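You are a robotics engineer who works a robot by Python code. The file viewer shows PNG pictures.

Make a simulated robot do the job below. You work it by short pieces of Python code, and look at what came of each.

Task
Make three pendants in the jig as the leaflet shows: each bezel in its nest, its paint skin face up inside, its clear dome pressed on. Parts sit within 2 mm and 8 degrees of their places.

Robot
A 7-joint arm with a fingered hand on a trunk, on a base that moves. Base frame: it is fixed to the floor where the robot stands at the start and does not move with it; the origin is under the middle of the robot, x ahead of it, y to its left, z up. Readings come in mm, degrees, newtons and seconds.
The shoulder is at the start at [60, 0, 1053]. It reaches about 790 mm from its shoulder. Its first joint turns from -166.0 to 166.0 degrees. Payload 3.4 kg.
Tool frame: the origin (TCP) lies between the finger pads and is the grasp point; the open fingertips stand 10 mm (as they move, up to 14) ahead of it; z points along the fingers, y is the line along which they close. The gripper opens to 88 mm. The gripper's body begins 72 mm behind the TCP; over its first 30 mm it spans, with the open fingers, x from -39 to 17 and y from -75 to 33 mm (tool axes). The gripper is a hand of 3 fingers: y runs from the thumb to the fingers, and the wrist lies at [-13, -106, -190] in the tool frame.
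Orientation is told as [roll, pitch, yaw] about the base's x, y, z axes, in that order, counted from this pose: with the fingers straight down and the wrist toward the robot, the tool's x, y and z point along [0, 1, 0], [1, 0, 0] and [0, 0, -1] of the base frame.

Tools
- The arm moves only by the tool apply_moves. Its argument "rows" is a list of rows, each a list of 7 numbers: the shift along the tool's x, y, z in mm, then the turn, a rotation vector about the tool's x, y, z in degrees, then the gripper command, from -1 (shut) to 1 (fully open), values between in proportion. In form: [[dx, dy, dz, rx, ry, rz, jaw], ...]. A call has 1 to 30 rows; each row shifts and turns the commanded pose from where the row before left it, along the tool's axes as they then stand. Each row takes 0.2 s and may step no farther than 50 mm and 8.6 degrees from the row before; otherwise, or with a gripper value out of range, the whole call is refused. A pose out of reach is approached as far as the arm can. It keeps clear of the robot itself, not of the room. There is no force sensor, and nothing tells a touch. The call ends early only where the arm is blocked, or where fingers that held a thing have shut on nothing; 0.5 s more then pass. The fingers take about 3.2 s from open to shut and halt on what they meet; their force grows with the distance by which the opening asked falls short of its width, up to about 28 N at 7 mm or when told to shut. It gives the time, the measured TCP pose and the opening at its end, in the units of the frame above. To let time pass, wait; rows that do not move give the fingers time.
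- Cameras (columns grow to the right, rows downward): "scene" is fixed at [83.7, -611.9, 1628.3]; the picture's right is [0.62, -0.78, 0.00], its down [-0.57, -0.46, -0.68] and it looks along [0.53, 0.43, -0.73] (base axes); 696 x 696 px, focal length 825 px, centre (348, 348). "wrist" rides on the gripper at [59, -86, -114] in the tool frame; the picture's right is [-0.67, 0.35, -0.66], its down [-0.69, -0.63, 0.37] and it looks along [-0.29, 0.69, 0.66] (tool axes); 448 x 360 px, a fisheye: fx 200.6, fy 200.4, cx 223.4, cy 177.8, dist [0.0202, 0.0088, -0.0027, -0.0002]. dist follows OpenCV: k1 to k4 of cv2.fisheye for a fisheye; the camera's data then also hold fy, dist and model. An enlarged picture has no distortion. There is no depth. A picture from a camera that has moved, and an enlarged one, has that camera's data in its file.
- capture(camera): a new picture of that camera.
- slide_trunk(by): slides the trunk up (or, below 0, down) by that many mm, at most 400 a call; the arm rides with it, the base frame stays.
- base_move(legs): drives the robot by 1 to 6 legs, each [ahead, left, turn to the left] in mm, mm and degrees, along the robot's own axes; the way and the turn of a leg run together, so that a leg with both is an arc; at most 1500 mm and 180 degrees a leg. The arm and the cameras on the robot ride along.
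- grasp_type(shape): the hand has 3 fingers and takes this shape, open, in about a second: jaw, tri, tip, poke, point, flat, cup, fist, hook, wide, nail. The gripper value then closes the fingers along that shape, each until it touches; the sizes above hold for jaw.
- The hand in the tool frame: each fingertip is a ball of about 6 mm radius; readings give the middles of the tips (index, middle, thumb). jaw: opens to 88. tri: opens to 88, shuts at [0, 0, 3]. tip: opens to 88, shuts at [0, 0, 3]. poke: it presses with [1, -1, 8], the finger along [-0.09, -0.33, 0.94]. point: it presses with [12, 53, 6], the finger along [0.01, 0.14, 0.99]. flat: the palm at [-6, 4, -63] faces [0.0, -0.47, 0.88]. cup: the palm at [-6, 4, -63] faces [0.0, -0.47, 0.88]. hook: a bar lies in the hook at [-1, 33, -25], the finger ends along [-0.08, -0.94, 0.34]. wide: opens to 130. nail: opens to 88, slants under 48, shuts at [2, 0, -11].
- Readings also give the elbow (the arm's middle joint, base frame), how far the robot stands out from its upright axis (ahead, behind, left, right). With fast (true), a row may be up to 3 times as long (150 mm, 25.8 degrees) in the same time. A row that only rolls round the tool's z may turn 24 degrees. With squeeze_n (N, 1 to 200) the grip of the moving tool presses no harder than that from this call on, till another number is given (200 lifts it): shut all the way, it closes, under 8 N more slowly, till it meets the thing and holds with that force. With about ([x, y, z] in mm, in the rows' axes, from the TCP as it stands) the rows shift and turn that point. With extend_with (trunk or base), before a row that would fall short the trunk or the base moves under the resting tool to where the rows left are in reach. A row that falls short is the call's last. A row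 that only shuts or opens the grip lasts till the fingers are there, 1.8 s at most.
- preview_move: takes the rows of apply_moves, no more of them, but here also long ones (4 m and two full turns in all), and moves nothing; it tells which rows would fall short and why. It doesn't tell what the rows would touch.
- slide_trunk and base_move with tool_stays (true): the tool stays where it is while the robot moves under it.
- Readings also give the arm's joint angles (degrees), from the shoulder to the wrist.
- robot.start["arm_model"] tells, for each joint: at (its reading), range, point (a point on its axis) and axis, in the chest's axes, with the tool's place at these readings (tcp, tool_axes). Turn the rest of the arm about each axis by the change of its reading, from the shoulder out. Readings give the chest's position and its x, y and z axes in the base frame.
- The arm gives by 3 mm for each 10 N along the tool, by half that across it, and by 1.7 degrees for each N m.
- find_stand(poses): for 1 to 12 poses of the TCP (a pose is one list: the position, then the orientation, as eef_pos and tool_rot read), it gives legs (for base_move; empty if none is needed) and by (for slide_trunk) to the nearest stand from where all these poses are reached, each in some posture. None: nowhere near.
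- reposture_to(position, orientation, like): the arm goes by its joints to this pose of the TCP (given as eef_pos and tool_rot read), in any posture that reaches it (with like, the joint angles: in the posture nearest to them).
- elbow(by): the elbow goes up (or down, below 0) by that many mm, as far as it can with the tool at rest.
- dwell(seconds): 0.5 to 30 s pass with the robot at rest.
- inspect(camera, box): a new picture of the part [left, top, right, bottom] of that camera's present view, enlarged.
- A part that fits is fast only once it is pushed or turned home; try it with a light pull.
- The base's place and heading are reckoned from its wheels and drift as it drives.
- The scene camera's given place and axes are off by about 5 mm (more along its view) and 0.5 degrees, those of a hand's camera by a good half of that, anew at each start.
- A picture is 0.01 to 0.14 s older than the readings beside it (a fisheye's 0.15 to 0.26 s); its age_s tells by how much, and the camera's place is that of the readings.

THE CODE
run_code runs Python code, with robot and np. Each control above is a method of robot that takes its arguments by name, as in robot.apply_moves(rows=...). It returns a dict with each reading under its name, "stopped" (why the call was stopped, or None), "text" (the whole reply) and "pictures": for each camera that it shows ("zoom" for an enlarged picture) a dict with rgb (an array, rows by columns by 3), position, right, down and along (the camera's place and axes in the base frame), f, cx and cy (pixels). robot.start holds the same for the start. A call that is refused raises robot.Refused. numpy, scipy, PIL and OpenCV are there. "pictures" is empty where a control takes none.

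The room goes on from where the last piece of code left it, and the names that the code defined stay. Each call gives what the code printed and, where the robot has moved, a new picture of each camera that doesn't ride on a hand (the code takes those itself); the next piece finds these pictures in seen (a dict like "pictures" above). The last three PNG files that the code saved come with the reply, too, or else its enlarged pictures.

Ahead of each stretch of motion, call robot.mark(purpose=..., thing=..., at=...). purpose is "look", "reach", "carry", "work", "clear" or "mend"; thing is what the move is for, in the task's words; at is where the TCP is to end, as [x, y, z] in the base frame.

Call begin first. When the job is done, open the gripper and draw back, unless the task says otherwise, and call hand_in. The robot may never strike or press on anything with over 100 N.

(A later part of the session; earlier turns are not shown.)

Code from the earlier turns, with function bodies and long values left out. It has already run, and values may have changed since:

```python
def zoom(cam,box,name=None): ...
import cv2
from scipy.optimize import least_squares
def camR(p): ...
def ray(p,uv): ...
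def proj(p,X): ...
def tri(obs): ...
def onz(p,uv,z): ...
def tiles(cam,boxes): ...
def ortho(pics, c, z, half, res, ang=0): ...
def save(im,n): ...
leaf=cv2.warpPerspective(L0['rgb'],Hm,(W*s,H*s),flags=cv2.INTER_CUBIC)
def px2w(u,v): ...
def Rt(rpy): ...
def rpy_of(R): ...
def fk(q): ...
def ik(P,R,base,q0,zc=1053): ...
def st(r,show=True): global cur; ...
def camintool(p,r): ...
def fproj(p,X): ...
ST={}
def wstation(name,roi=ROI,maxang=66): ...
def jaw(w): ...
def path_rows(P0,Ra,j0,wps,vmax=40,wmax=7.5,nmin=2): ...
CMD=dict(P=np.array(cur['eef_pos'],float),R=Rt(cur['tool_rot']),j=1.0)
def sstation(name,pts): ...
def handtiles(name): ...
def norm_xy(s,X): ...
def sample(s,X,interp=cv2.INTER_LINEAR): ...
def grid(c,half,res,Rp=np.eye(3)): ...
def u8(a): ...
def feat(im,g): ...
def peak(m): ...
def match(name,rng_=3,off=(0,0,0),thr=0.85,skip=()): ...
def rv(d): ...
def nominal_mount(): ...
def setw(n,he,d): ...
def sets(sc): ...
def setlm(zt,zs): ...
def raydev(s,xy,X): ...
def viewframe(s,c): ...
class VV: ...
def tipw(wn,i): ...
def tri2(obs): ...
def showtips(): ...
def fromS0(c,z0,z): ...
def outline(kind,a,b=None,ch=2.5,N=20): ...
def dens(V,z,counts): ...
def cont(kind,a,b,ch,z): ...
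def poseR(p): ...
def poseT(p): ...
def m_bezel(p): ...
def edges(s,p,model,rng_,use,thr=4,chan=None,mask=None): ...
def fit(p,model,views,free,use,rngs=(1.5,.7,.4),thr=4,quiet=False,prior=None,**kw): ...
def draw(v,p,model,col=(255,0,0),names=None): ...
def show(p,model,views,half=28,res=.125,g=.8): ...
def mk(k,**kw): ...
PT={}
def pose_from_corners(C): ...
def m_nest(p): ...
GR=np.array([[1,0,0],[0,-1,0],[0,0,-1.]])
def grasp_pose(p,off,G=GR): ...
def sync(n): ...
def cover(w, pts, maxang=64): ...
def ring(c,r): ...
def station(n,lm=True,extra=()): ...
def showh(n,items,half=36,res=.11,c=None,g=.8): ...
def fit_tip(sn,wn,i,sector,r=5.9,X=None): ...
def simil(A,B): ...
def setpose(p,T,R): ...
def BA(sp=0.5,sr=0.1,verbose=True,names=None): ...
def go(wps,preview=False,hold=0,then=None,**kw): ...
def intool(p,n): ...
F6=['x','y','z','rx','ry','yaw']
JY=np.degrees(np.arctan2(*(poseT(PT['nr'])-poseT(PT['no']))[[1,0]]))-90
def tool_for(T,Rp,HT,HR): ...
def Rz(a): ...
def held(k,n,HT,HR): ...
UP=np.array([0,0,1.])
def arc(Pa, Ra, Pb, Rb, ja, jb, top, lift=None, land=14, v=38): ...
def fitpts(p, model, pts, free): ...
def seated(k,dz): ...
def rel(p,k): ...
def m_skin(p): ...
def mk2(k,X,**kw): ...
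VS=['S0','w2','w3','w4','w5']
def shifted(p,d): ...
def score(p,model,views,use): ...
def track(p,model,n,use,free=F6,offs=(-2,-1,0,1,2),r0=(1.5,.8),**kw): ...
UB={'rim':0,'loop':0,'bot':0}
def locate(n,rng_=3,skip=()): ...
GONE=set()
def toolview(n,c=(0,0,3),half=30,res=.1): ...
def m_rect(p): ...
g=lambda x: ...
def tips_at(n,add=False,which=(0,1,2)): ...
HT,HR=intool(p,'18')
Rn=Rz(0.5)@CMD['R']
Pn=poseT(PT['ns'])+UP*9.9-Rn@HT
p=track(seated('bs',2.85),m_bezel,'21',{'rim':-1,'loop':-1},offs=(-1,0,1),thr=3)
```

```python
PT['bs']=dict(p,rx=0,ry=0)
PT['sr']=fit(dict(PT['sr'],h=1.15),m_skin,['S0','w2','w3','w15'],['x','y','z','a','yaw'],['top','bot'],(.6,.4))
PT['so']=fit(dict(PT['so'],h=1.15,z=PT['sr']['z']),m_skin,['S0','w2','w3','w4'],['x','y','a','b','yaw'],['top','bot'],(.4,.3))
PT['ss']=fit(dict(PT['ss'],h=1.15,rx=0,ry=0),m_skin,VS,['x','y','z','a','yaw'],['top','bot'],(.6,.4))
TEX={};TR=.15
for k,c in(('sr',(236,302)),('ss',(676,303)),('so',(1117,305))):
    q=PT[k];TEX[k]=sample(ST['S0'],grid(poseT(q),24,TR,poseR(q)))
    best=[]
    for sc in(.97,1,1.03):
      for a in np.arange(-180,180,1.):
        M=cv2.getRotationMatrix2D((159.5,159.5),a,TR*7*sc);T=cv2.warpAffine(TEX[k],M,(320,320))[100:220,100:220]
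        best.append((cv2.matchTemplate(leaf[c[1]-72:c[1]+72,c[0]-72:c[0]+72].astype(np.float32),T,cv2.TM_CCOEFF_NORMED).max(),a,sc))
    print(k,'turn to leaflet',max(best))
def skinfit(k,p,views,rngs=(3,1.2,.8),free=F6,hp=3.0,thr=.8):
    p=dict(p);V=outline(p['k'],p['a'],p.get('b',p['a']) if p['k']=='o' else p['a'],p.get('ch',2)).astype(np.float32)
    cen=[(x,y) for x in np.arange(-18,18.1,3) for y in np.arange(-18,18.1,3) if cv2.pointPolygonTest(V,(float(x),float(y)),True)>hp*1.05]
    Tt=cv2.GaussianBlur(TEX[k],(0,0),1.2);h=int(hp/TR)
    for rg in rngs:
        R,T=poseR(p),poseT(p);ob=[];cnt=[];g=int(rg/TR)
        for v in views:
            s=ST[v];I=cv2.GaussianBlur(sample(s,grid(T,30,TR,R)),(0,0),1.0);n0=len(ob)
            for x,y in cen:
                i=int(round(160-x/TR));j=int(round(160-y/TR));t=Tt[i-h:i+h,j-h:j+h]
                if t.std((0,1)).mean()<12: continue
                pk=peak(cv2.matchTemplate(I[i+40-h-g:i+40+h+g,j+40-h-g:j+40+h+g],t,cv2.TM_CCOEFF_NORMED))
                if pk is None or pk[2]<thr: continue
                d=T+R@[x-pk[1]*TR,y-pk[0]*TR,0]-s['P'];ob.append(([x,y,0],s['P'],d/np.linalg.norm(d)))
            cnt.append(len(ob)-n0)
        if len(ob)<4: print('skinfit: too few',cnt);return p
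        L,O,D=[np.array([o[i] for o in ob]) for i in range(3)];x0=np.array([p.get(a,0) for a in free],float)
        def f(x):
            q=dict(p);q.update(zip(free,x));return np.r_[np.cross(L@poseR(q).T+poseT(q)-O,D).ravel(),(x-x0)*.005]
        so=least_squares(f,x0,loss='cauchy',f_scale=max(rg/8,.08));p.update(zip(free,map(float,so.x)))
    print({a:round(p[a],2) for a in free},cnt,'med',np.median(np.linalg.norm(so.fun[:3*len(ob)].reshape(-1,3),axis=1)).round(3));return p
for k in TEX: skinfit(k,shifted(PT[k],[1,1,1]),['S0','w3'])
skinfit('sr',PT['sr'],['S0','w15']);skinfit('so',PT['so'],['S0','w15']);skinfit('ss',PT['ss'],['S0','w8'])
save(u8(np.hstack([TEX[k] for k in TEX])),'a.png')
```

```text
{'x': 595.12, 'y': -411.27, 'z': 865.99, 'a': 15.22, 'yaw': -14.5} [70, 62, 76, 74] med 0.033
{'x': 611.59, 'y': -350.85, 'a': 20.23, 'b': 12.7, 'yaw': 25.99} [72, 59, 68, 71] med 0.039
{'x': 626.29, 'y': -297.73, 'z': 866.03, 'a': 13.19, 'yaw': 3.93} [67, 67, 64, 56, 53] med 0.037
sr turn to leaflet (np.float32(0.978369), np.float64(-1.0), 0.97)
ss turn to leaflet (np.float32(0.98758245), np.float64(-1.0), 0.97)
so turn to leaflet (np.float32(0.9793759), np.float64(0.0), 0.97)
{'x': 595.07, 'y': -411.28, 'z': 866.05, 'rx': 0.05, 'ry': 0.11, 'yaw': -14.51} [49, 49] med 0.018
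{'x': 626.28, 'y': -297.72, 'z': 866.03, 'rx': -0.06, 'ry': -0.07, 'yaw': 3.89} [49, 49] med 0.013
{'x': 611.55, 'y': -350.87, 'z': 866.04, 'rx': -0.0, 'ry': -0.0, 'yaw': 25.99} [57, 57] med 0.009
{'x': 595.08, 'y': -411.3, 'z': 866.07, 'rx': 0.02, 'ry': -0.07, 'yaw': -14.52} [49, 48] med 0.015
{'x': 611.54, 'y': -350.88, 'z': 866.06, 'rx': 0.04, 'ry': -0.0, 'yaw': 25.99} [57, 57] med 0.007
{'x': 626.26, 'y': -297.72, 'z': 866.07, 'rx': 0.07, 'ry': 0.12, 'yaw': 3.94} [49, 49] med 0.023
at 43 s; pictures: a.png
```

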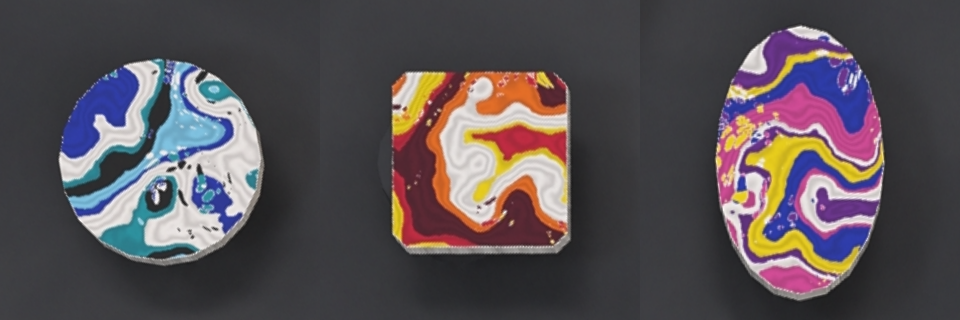

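```python
sync('w21')
Gs=Rz(36)@GR;OFFS=(-1.9,-1.6,2.15)
Pg,Rg=grasp_pose(PT['sr'],OFFS,Gs);print(Pg,rpy_of(Rg))
robot.mark(purpose='reach',thing='round paint skin',at=list(map(float,Pg)))
go(arc(CMD['P'],CMD['R'],Pg+[0.5,2.2,2.0],Rg,jaw(42),jaw(42),905,lift=UP*12,land=16),hold=4)
GONE.add('skr')
station('22');locate('22')
p=skinfit('sr',PT['sr'],['s22','w22']);t,_=intool(p,'22')
o,im=tips_at('22');save(im,'b.png')
save(showh('22',[(p,m_skin,(255,0,0),['top'])],half=36,res=.09),'a.png')
```

```text
[ 597.48 -412.06  868.14] [  0.    0.  -68.5]
t 46.3 pos [599.2, -410.8, 868.5] rot [0.0, 0.2, -68.6] w 42.5 tips [[4.9, 27.8, 2.9], [-8.4, 27.7, 3.2], [-0.5, -28.2, 1.4]] q [164.2, -31.0, 134.1, 118.4, 12.5, 7.5, 23.1] stopped None
tiles 7 tool by cam [ 599.33 -411.34  869.71] [  0.1    0.26 -68.57] cmd [ 597.98 -409.86  870.14] [  0.    0.  -68.5]
locate w22 [ 0.32 -0.53 -0.59 -0.06  0.05  0.04] 4 rms 0.044 tool [ 599.64 -411.87  869.12] [  0.04   0.23 -68.53] err [ 1.67 -2.01 -1.02]
{'x': 595.1, 'y': -411.28, 'z': 866.02, 'rx': 0.02, 'ry': 0.05, 'yaw': -14.54} [49, 48] med 0.01
in tool [-4.02 -2.2   3.1 ] [-0.2  -0.   36.01]
22 tip 0 [ 614.42 -434.25  865.91] tool [ 5.55 26.25  3.11] read [4.9, 27.8, 2.9] [0.03 0.03]
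22 tip 1 [ 601.02 -440.01  866.21] tool [-9.02 26.7   2.8 ] read [-8.4, 27.7, 3.2] [0.06 0.06]
22 tip 2 [ 589.12 -385.57  866.94] tool [ -0.17 -28.32   2.3 ] read [-0.5, -28.2, 1.4] [0.04 0.04]
at 46 s; pictures: scene, b.png, a.png
```

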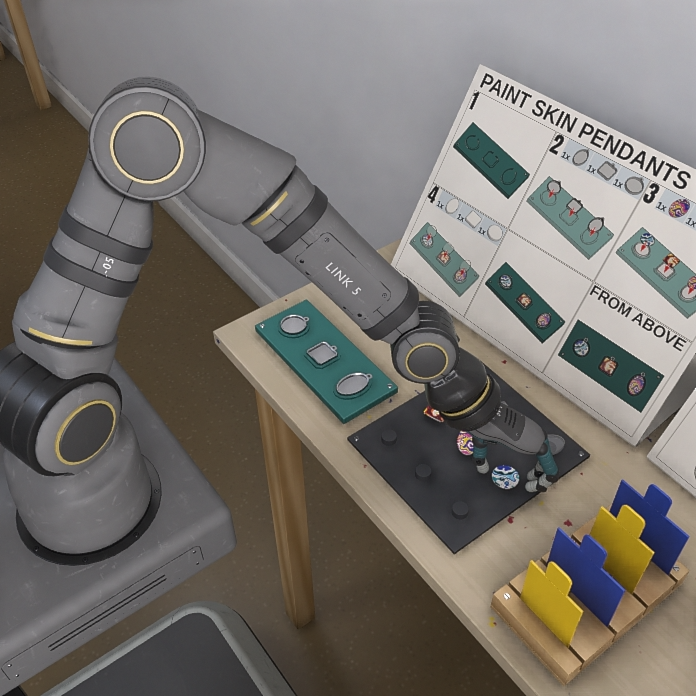

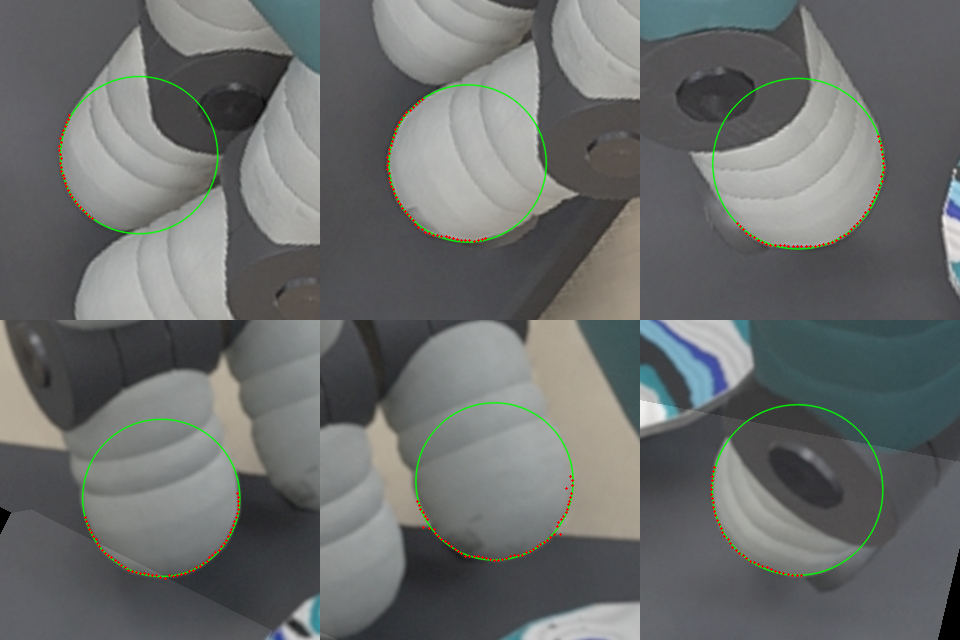

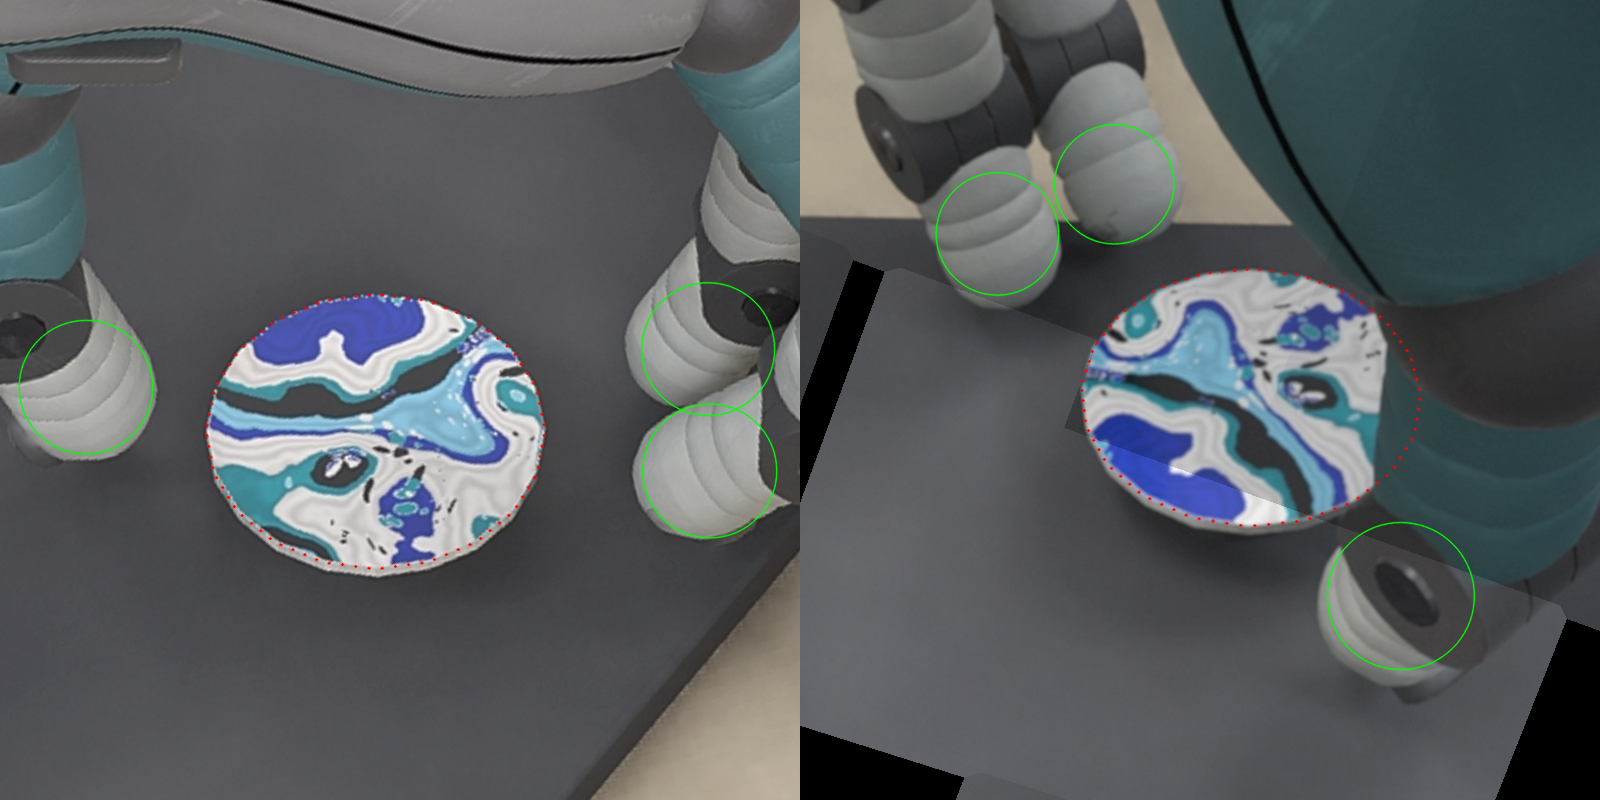

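```python
sync('w22')
Gs2=Rz(36)@GR@rv([-0.4,0,0])
Pg,Rg=grasp_pose(PT['sr'],(-1.8,-1.0,2.05),Gs2);print(Pg,rpy_of(Rg),[(Pg+Rg@np.array(t))[2] for t in([5.5,20,3.],[-9,20,3.],[0,-22,2.65])])
go([(Pg,Rg,jaw(35))],hold=4,nmin=1)
station('23');locate('23')
p=skinfit('sr',PT['sr'],['s23','w23']);t,_=intool(p,'23')
o,im=tips_at('23');save(im,'b.png')
```

```text
[ 597.16 -411.52  868.05] [  0.   -0.4 -68.5] [np.float64(865.1876976779917), np.float64(865.1876976779917), np.float64(865.2444762162241)]
t 47.7 pos [596.8, -411.8, 867.0] rot [0.2, -0.3, -68.5] w 33.8 tips [[4.7, 23.4, 3.3], [-8.9, 24.2, 3.4], [-0.2, -23.8, 3.4]] q [164.0, -30.9, 134.1, 119.2, 12.6, 6.3, 23.1] stopped None
tiles 7 tool by cam [ 595.72 -411.12  867.23] [  0.12  -0.16 -68.54] cmd [ 597.16 -411.52  868.05] [  0.   -0.4 -68.5]
locate w23 [ 2.12 -0.35  0.45 -0.08 -0.09 -0.02] 4 rms 0.008 tool [ 597.83 -411.47  867.67] [  0.17  -0.27 -68.55] err [ 0.67  0.05 -0.37]
{'x': 595.1, 'y': -411.28, 'z': 866.03, 'rx': -0.02, 'ry': 0.02, 'yaw': -14.54} [49, 43] med 0.01
in tool [-2.48 -1.18  1.63] [ 0.19 -0.28 35.99]
23 tip 0 [ 610.98 -430.66  864.9 ] tool [ 5.21 22.65  2.9 ] read [4.7, 23.4, 3.3] [0.07 0.07]
23 tip 1 [ 598.14 -436.67  865.  ] tool [-8.93 23.56  2.76] read [-8.9, 24.2, 3.4] [0.52 0.52]
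23 tip 2 [ 589.39 -389.15  864.45] tool [  0.29 -23.87   3.11] read [-0.2, -23.8, 3.4] [0.32 0.32]
at 48 s; pictures: scene, b.png
```

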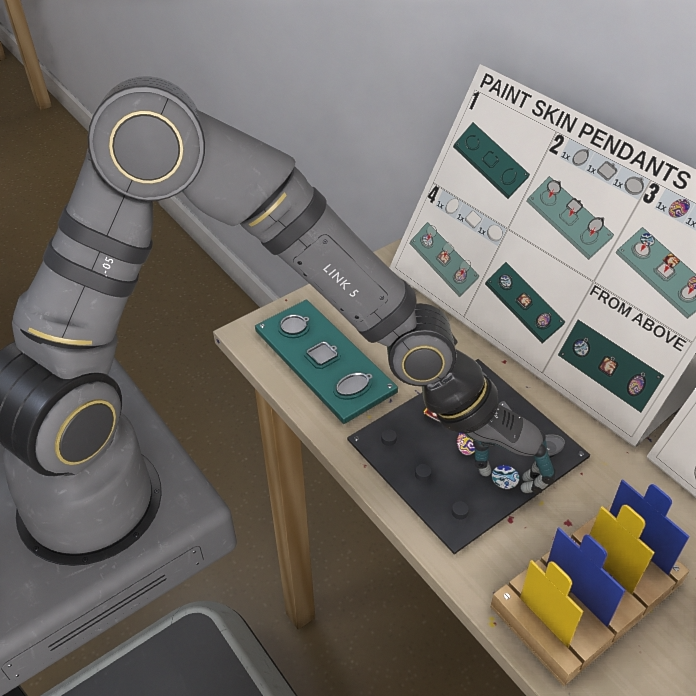

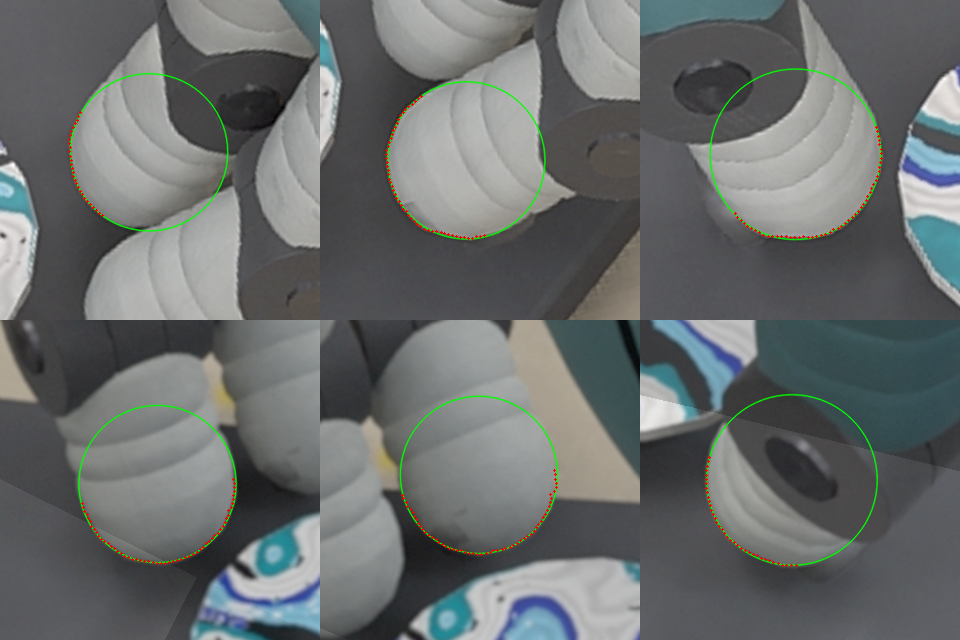

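```python
go([(CMD['P']+UP*0.45,CMD['R'],jaw(35))],then=jaw(21),hold=4,nmin=1,squeeze_n=1.5)
station('24');locate('24')
p=skinfit('sr',PT['sr'],['s24','w24']);HT,HR=intool(p,'24')
print([poseR(p).T@(tipw('w24',i)-poseT(p)) for i in range(3)])
save(showh('24',[(p,m_skin,(255,0,0),['top'])],half=32,res=.08),'a.png')
```

```text
t 49.6 pos [596.0, -411.4, 869.0] rot [0.2, -0.3, -68.5] w 27.8 tips [[4.9, 19.9, 3.3], [-9.6, 18.9, 3.2], [-0.1, -19.7, 2.4]] q [163.8, -30.7, 133.8, 119.3, 12.5, 6.4, 23.1] stopped None
tiles 6 tool by cam [ 597.43 -410.85  869.6 ] [  0.16  -0.31 -68.58] cmd [ 597.16 -411.52  868.5 ] [  0.   -0.4 -68.5]
locate w24 [ 0.26 -0.28 -1.09  0.07  0.    0.03] 4 rms 0.028 tool [ 597.69 -411.13  868.51] [  0.18  -0.24 -68.55] err [0.53 0.4  0.01]
{'x': 595.66, 'y': -411.7, 'z': 866.42, 'rx': 0.29, 'ry': 1.84, 'yaw': -14.76} [49, 41] med 0.02
in tool [-2.1  -0.21  2.08] [ 1.03 -1.94 36.2 ]
[array([ 17.56, -12.1 ,  -0.49]), array([  5.28, -19.86,  -0.79]), array([-9.88, 16.9 , -0.8 ])]
at 50 s; pictures: scene, a.png
```

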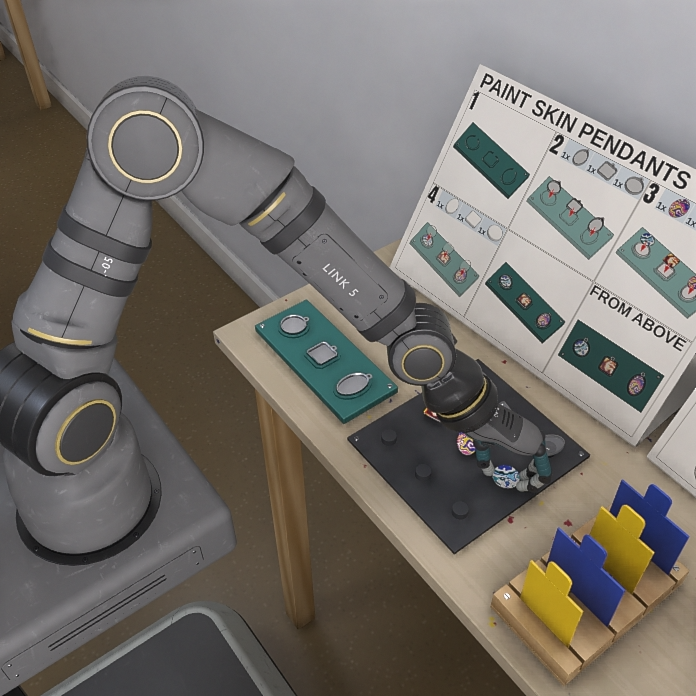

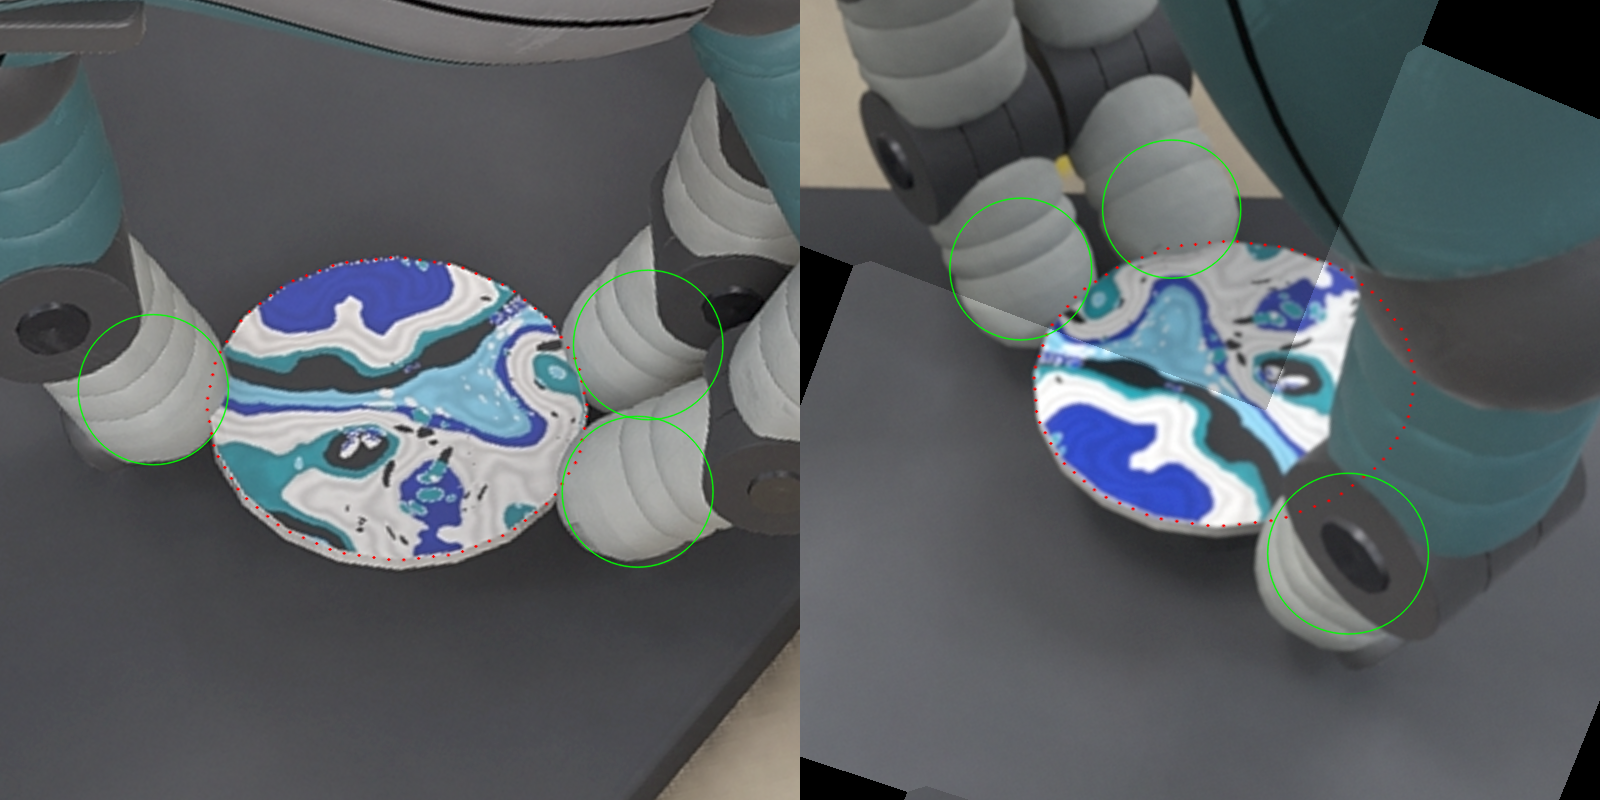

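```python
Pn,Rn=tool_for(poseT(PT['br'])+UP*6,Rz(JY),HT,HR)
robot.mark(purpose='carry',thing='round paint skin',at=list(map(float,Pn)))
go([(CMD['P']+UP*12,CMD['R'],CMD['j'],7)],hold=3)
station('25');locate('25')
p=skinfit('sr',held('sr','25',HT,HR),['s25','w25']);HT,HR=intool(p,'25')
save(showh('25',[(p,m_skin,(255,0,0),['top'])],half=32,res=.1),'a.png')
```

```text
t 50.9 pos [596.8, -410.7, 881.9] rot [0.2, -0.3, -68.5] w 27.8 tips [[4.9, 19.9, 3.3], [-9.6, 18.9, 3.2], [-0.1, -19.7, 2.4]] q [161.5, -29.2, 131.2, 119.3, 11.9, 8.3, 23.1] stopped None
tiles 6 tool by cam [ 596.67 -411.54  881.96] [  0.25  -0.28 -68.53] cmd [ 597.16 -411.52  880.5 ] [  0.   -0.4 -68.5]
locate w25 [ 1.08  0.78 -1.23 -0.01  0.05 -0.  ] 5 rms 0.03 tool [ 597.74 -410.76  880.74] [  0.2   -0.27 -68.53] err [0.58 0.76 0.24]
{'x': 595.68, 'y': -411.37, 'z': 878.51, 'rx': 0.1, 'ry': 1.68, 'yaw': -14.89} [49, 41] med 0.041
in tool [-2.15 -0.2   2.22] [ 0.83 -1.87 36.36]
at 51 s; pictures: scene, a.png
```

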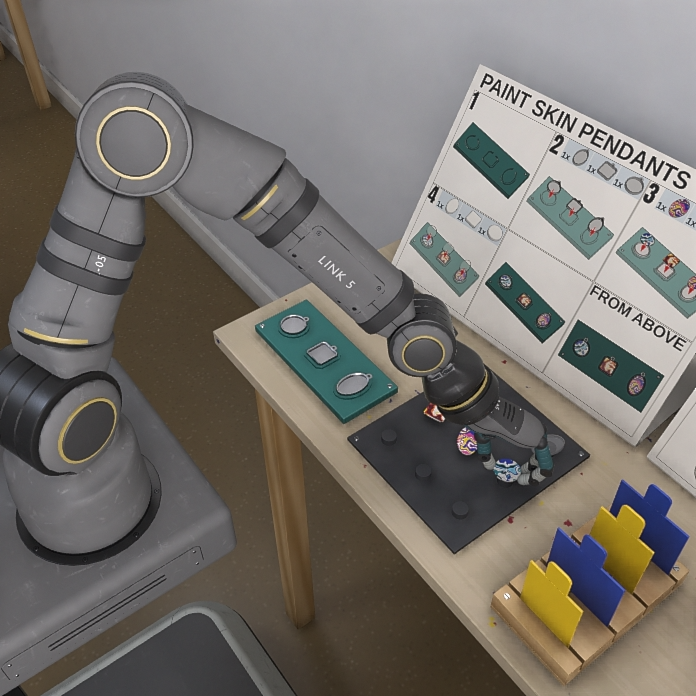

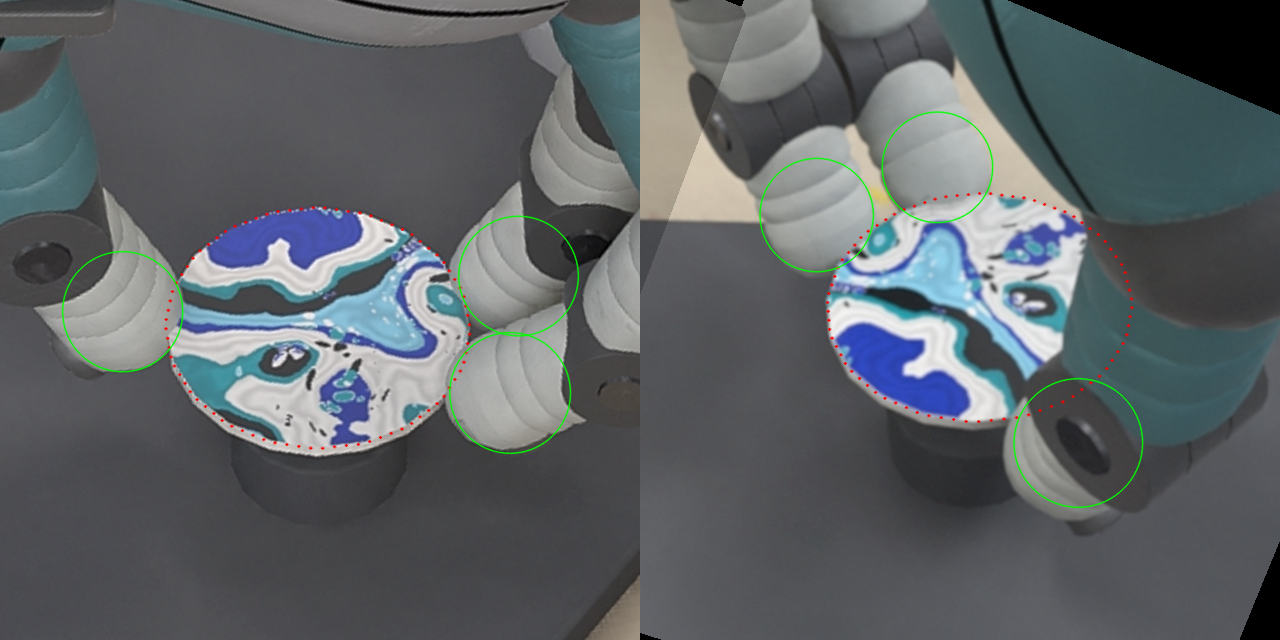

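```python
sync('w25')
Pn,Rn=tool_for(poseT(PT['br'])+UP*11.5,Rz(JY-0.5),HT,HR)
wp=arc(CMD['P'],CMD['R'],Pn+[0.5,-2,0],Rn,CMD['j'],CMD['j'],905,lift=UP*4,land=10,v=34)
go(wp,preview=True)
go(wp,hold=4)
station('26',extra=[poseT(PT['br'])]);locate('26')
def relb(p,k): b=PT['b'+k[1]];d=poseT(p)-poseT(b);print('rel bezel (world)',d,'rx,ry,dyaw',round(p.get('rx',0),2),round(p.get('ry',0),2),round(p['yaw']-b['yaw'],2));return d
p=skinfit('sr',held('sr','26',HT,HR),['s26','w26']);HT,HR=intool(p,'26');relb(p,'sr')
save(showh('26',[(p,m_skin,(255,0,0),['top']),(PT['br'],m_bezel,(255,255,0),['rim','loop'])],half=34,res=.09),'a.png')
```

```text
every row is in reach
fingertips at the last pose, as now bent (base frame): [[639.0, -81.0, 877.0], [626.0, -86.0, 877.0], [620.0, -47.0, 877.0]]
t 54.4 pos [626.7, -64.6, 879.5] rot [1.3, -1.6, -68.3] w 27.8 tips [[4.9, 19.9, 3.3], [-9.6, 18.9, 3.2], [-0.1, -19.7, 2.4]] q [74.2, -54.7, 100.7, 126.7, 24.1, 38.8, 70.7] stopped None
tiles 10 tool by cam [627.01 -65.64 880.28] [  1.42  -1.51 -68.32] cmd [628.7  -66.06 881.2 ] [  1.5   -1.35 -68.21]
locate w26 [-0.28  1.65 -0.94 -0.04 -0.06  0.07] 11 rms 0.036 tool [626.73 -63.99 879.34] [  1.46  -1.57 -68.25] err [-1.98  2.07 -1.86]
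{'x': 624.76, 'y': -64.53, 'z': 877.33, 'rx': -0.11, 'ry': 0.11, 'yaw': -14.63} [49, 41] med 0.015
in tool [-2.08 -0.28  1.96] [ 0.98 -2.05 36.39]
rel bezel (world) [-1.45  0.16  9.9 ] rx,ry,dyaw -0.11 0.11 -0.65
at 54 s; pictures: scene, a.png
```

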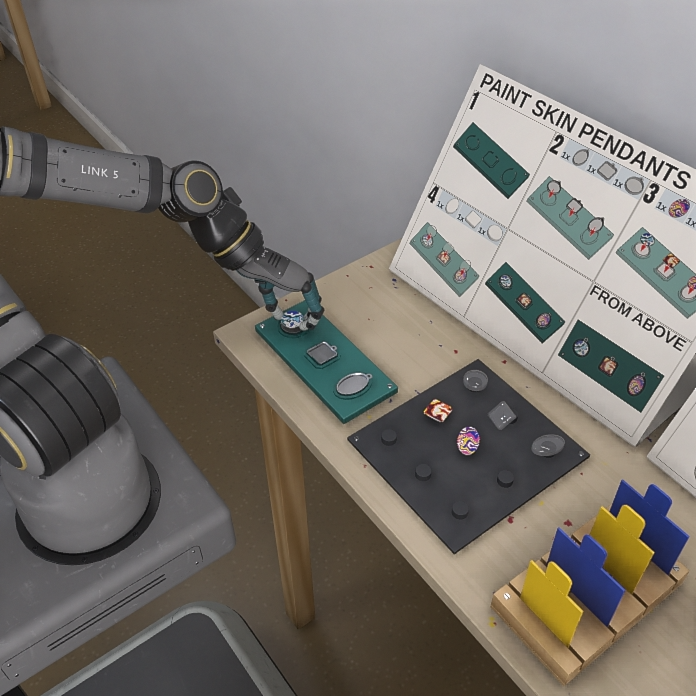

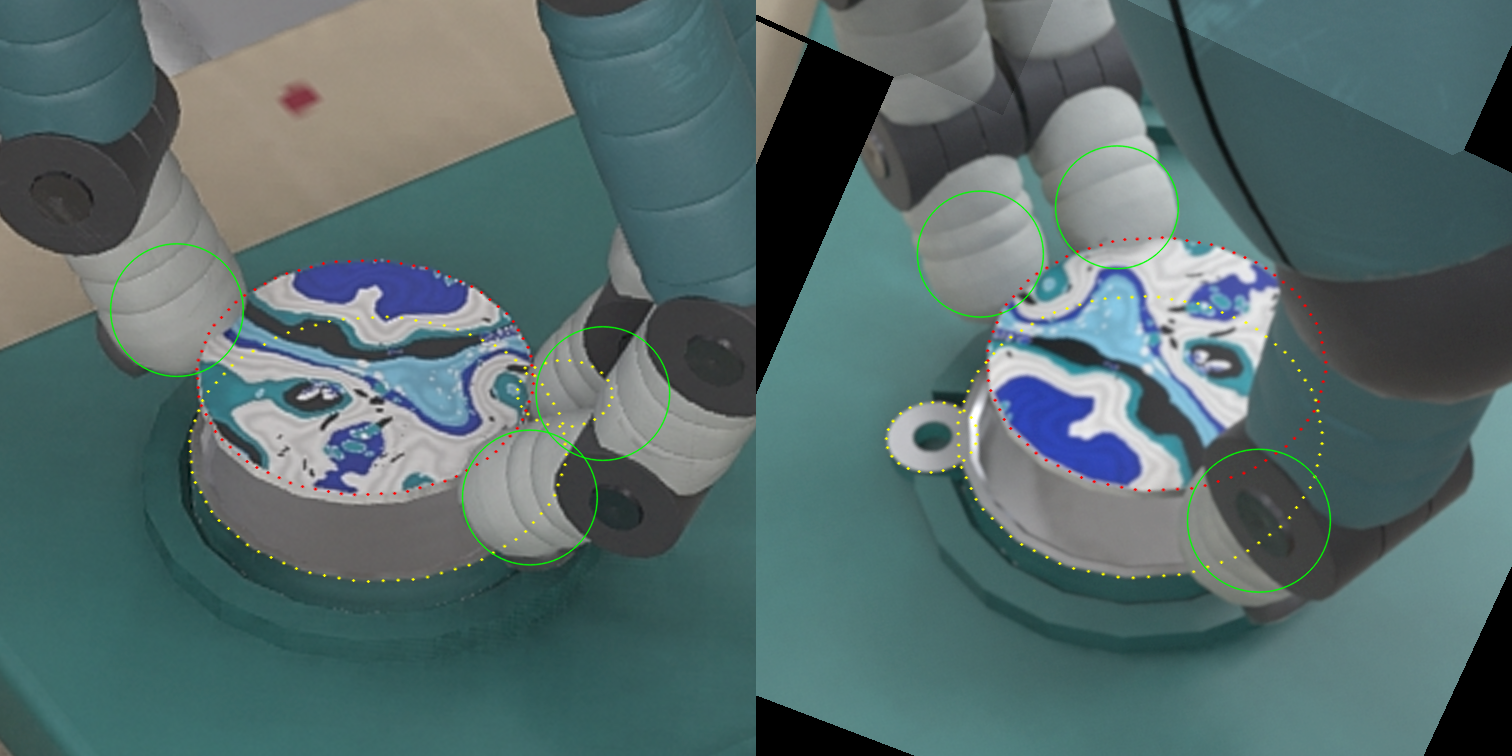

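```python
go([(CMD['P']+[1.1,-0.15,-2.9],Rz(0.3)@CMD['R'],CMD['j'])],hold=3)
station('27',extra=[poseT(PT['br'])]);locate('27')
p=skinfit('sr',held('sr','27',HT,HR),['s27','w27']);HT,HR=intool(p,'27');relb(p,'sr')
save(showh('27',[(p,m_skin,(255,0,0),['top']),(PT['br'],m_bezel,(255,255,0),['rim','loop'])],half=34,res=.11),'a.png')
```

```text
t 55.5 pos [627.4, -64.2, 876.9] rot [1.4, -1.6, -67.9] w 27.8 tips [[4.9, 19.9, 3.3], [-9.6, 18.9, 3.2], [-0.1, -19.7, 2.4]] q [74.5, -54.8, 101.3, 126.7, 24.3, 38.0, 70.5] stopped None
tiles 10 tool by cam [625.94 -64.05 876.34] [  1.44  -1.56 -67.9 ] cmd [629.8  -66.21 878.3 ] [  1.5   -1.35 -67.91]
locate w27 [ 1.37  0.64  0.37 -0.04  0.04  0.11] 11 rms 0.072 tool [627.31 -63.41 876.71] [  1.39  -1.59 -67.79] err [-2.49  2.8  -1.59]
{'x': 625.33, 'y': -64.15, 'z': 874.43, 'rx': -0.22, 'ry': 0.03, 'yaw': -14.14} [49, 41] med 0.014
in tool [-2.17 -0.13  2.22] [ 0.89 -1.95 36.36]
rel bezel (world) [-0.88  0.55  7.  ] rx,ry,dyaw -0.22 0.03 -0.16
at 56 s; pictures: scene, a.png
```

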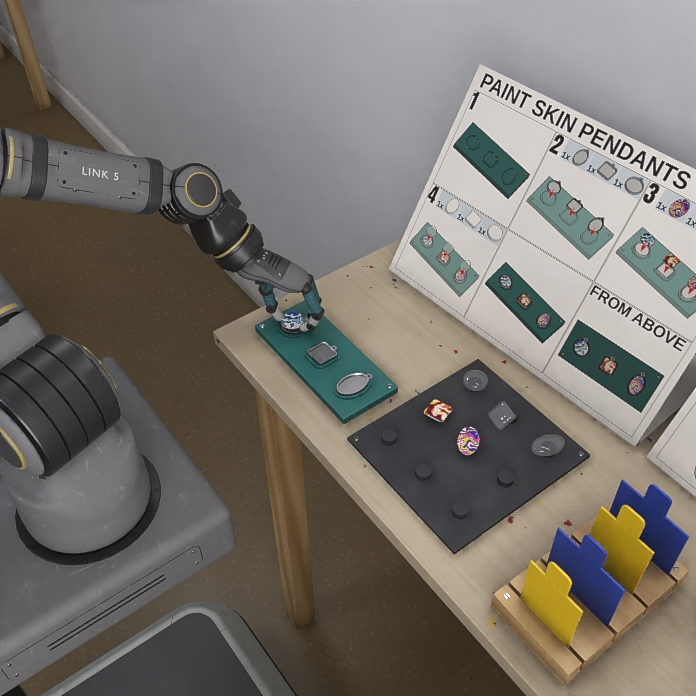

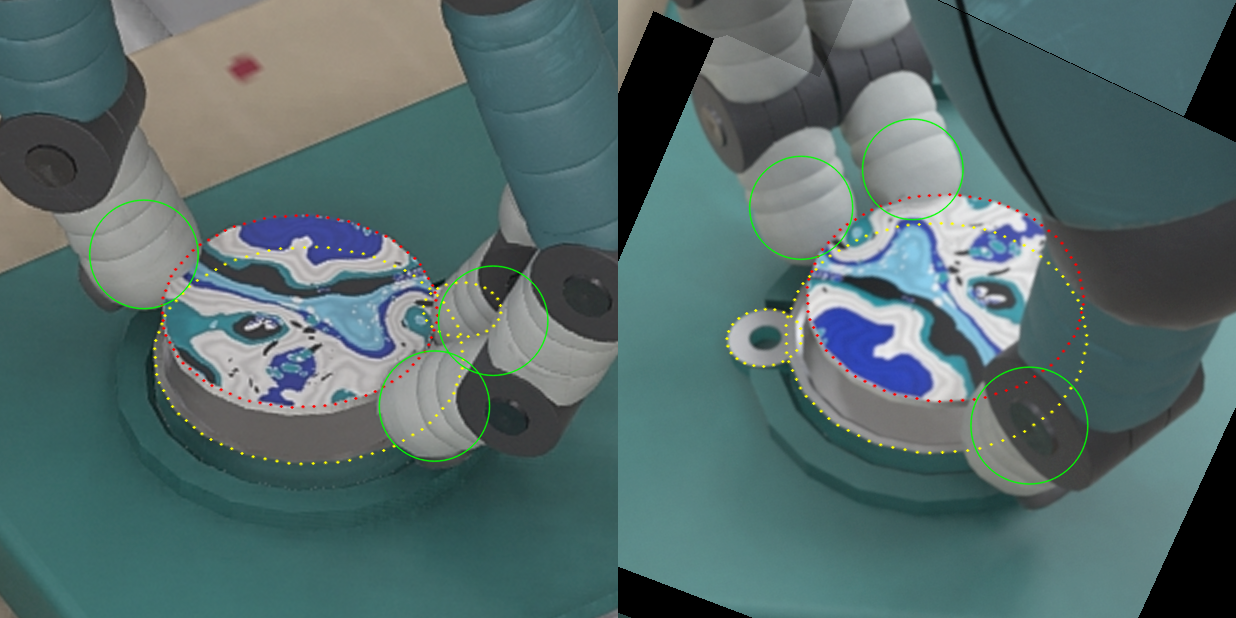

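```python
go([(CMD['P']+[0.8,-0.5,-0.4],CMD['R'],CMD['j'])],hold=3,nmin=1)
station('28',extra=[poseT(PT['br'])]);locate('28')
p=skinfit('sr',held('sr','28',HT,HR),['s28','w28']);HT,HR=intool(p,'28');relb(p,'sr')
save(showh('28',[(p,m_skin,(255,0,0),['top']),(PT['br'],m_bezel,(255,255,0),['rim','loop'])],half=34,res=.14),'a.png')
```

```text
t 56.6 pos [627.8, -65.4, 875.3] rot [1.4, -1.6, -67.9] w 27.8 tips [[4.9, 19.9, 3.3], [-9.6, 18.9, 3.2], [-0.1, -19.7, 2.4]] q [75.1, -54.8, 101.6, 126.4, 24.4, 37.9, 70.4] stopped None
tiles 10 tool by cam [629.73 -65.97 876.9 ] [  1.38  -1.69 -67.78] cmd [630.6  -66.71 877.9 ] [  1.5   -1.35 -67.91]
locate w28 [-0.64  1.82 -0.82  0.09 -0.01  0.02] 11 rms 0.068 tool [629.09 -64.15 876.08] [  1.43  -1.61 -67.76] err [-1.51  2.56 -1.82]
{'x': 627.18, 'y': -64.78, 'z': 873.94, 'rx': -0.14, 'ry': 0.07, 'yaw': -14.1} [49, 41] med 0.014
in tool [-2.06 -0.2   2.09] [ 0.98 -2.   36.35]
rel bezel (world) [ 0.97 -0.09  6.51] rx,ry,dyaw -0.14 0.07 -0.12
at 57 s; pictures: scene, a.png
```

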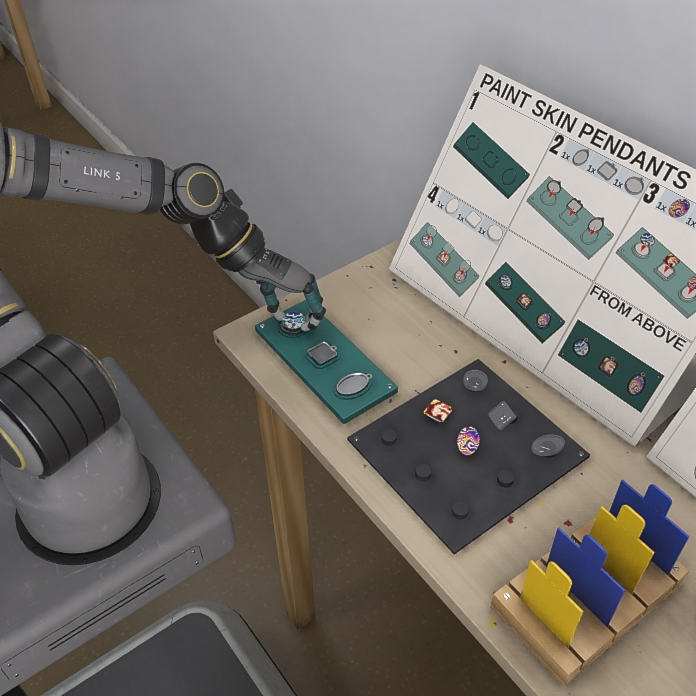

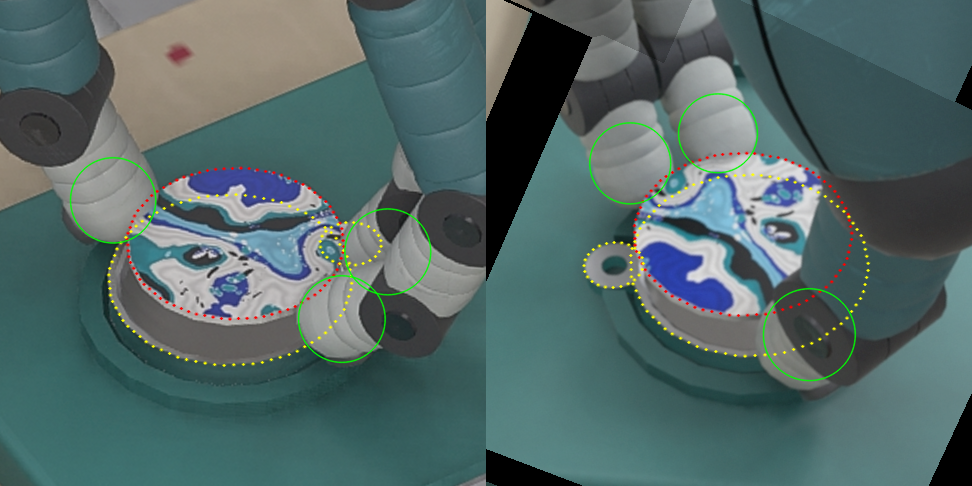

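```python
go([(CMD['P']+[-0.65,0.05,0],CMD['R'],CMD['j'])],hold=3,nmin=1)
station('29',extra=[poseT(PT['br'])]);locate('29')
p=skinfit('sr',held('sr','29',HT,HR),['s29','w29']);HT,HR=intool(p,'29');relb(p,'sr')
save(showh('29',[(p,m_skin,(255,0,0),['top']),(PT['br'],m_bezel,(255,255,0),['rim','loop'])],half=34,res=.14),'a.png')
```

```text
t 57.7 pos [627.9, -65.2, 877.6] rot [1.4, -1.6, -67.9] w 27.8 tips [[4.9, 19.9, 3.3], [-9.6, 18.9, 3.2], [-0.1, -19.7, 2.4]] q [74.9, -54.7, 101.4, 126.7, 24.3, 37.8, 70.3] stopped None
tiles 10 tool by cam [627.95 -66.65 876.2 ] [  1.45  -1.61 -67.82] cmd [629.95 -66.66 877.9 ] [  1.5   -1.35 -67.91]
locate w29 [ 0.44  1.83  0.29 -0.01  0.02  0.06] 11 rms 0.036 tool [628.39 -64.82 876.48] [  1.43  -1.61 -67.75] err [-1.56  1.83 -1.42]
{'x': 626.34, 'y': -65.53, 'z': 874.17, 'rx': -0.3, 'ry': -0.04, 'yaw': -14.14} [49, 41] med 0.072
in tool [-2.23 -0.19  2.26] [ 0.8  -1.95 36.4 ]
rel bezel (world) [ 0.13 -0.83  6.74] rx,ry,dyaw -0.3 -0.04 -0.17
at 58 s; pictures: scene, a.png
```

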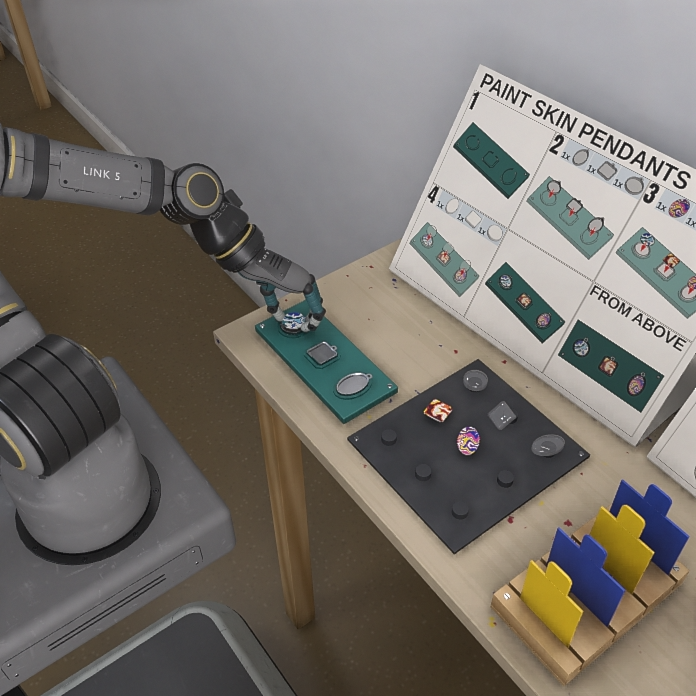

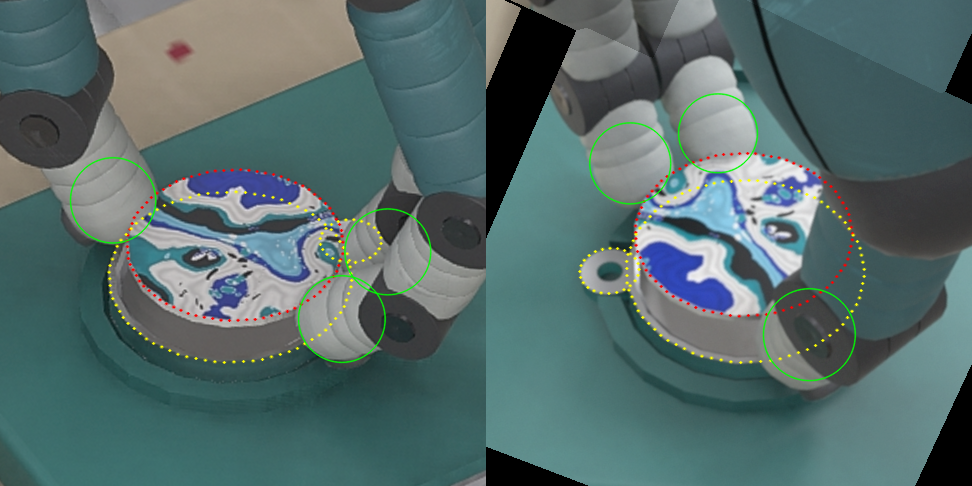

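```python
go([(CMD['P']+[0.1,0.65,-0.1],CMD['R'],CMD['j'])],hold=3,nmin=1)
station('30',extra=[poseT(PT['br'])]);locate('30')
p=skinfit('sr',held('sr','30',HT,HR),['s30','w30']);HT,HR=intool(p,'30');d=relb(p,'sr')
if np.hypot(*d[:2])<0.65:
    robot.mark(purpose='clear',thing='round paint skin',at=list(map(float,ST['w30']['Pt'])))
    go([],then=jaw(40),hold=3)
    station('31',extra=[poseT(PT['br'])]);locate('31')
    p=skinfit('sr',dict(p,z=PT['br']['z']-2.8),['s31','w31']);relb(p,'sr');n='31'
else: n='30'
save(showh(n,[(p,m_skin,(255,0,0),['top']),(PT['br'],m_bezel,(255,255,0),['rim','loop'])],half=34,res=.09),'a.png')
```

```text
t 58.8 pos [629.5, -65.1, 876.3] rot [1.4, -1.6, -67.9] w 27.8 tips [[4.9, 19.9, 3.3], [-9.6, 18.9, 3.2], [-0.1, -19.7, 2.4]] q [75.0, -54.8, 101.4, 126.4, 24.3, 38.1, 70.4] stopped None
tiles 10 tool by cam [628.93 -65.22 877.48] [  1.38  -1.61 -67.81] cmd [630.05 -66.01 877.8 ] [  1.5   -1.35 -67.91]
locate w30 [ 0.15  1.15 -0.52  0.02 -0.05  0.05] 11 rms 0.065 tool [629.08 -64.07 876.95] [  1.44  -1.61 -67.76] err [-0.97  1.94 -0.85]
{'x': 627.15, 'y': -64.68, 'z': 874.86, 'rx': -0.14, 'ry': 0.09, 'yaw': -14.11} [49, 41] med 0.019
in tool [-2.08 -0.22  2.03] [ 0.99 -2.03 36.37]
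rel bezel (world) [0.94 0.02 7.44] rx,ry,dyaw -0.14 0.09 -0.13
at 59 s; pictures: scene, a.png
```

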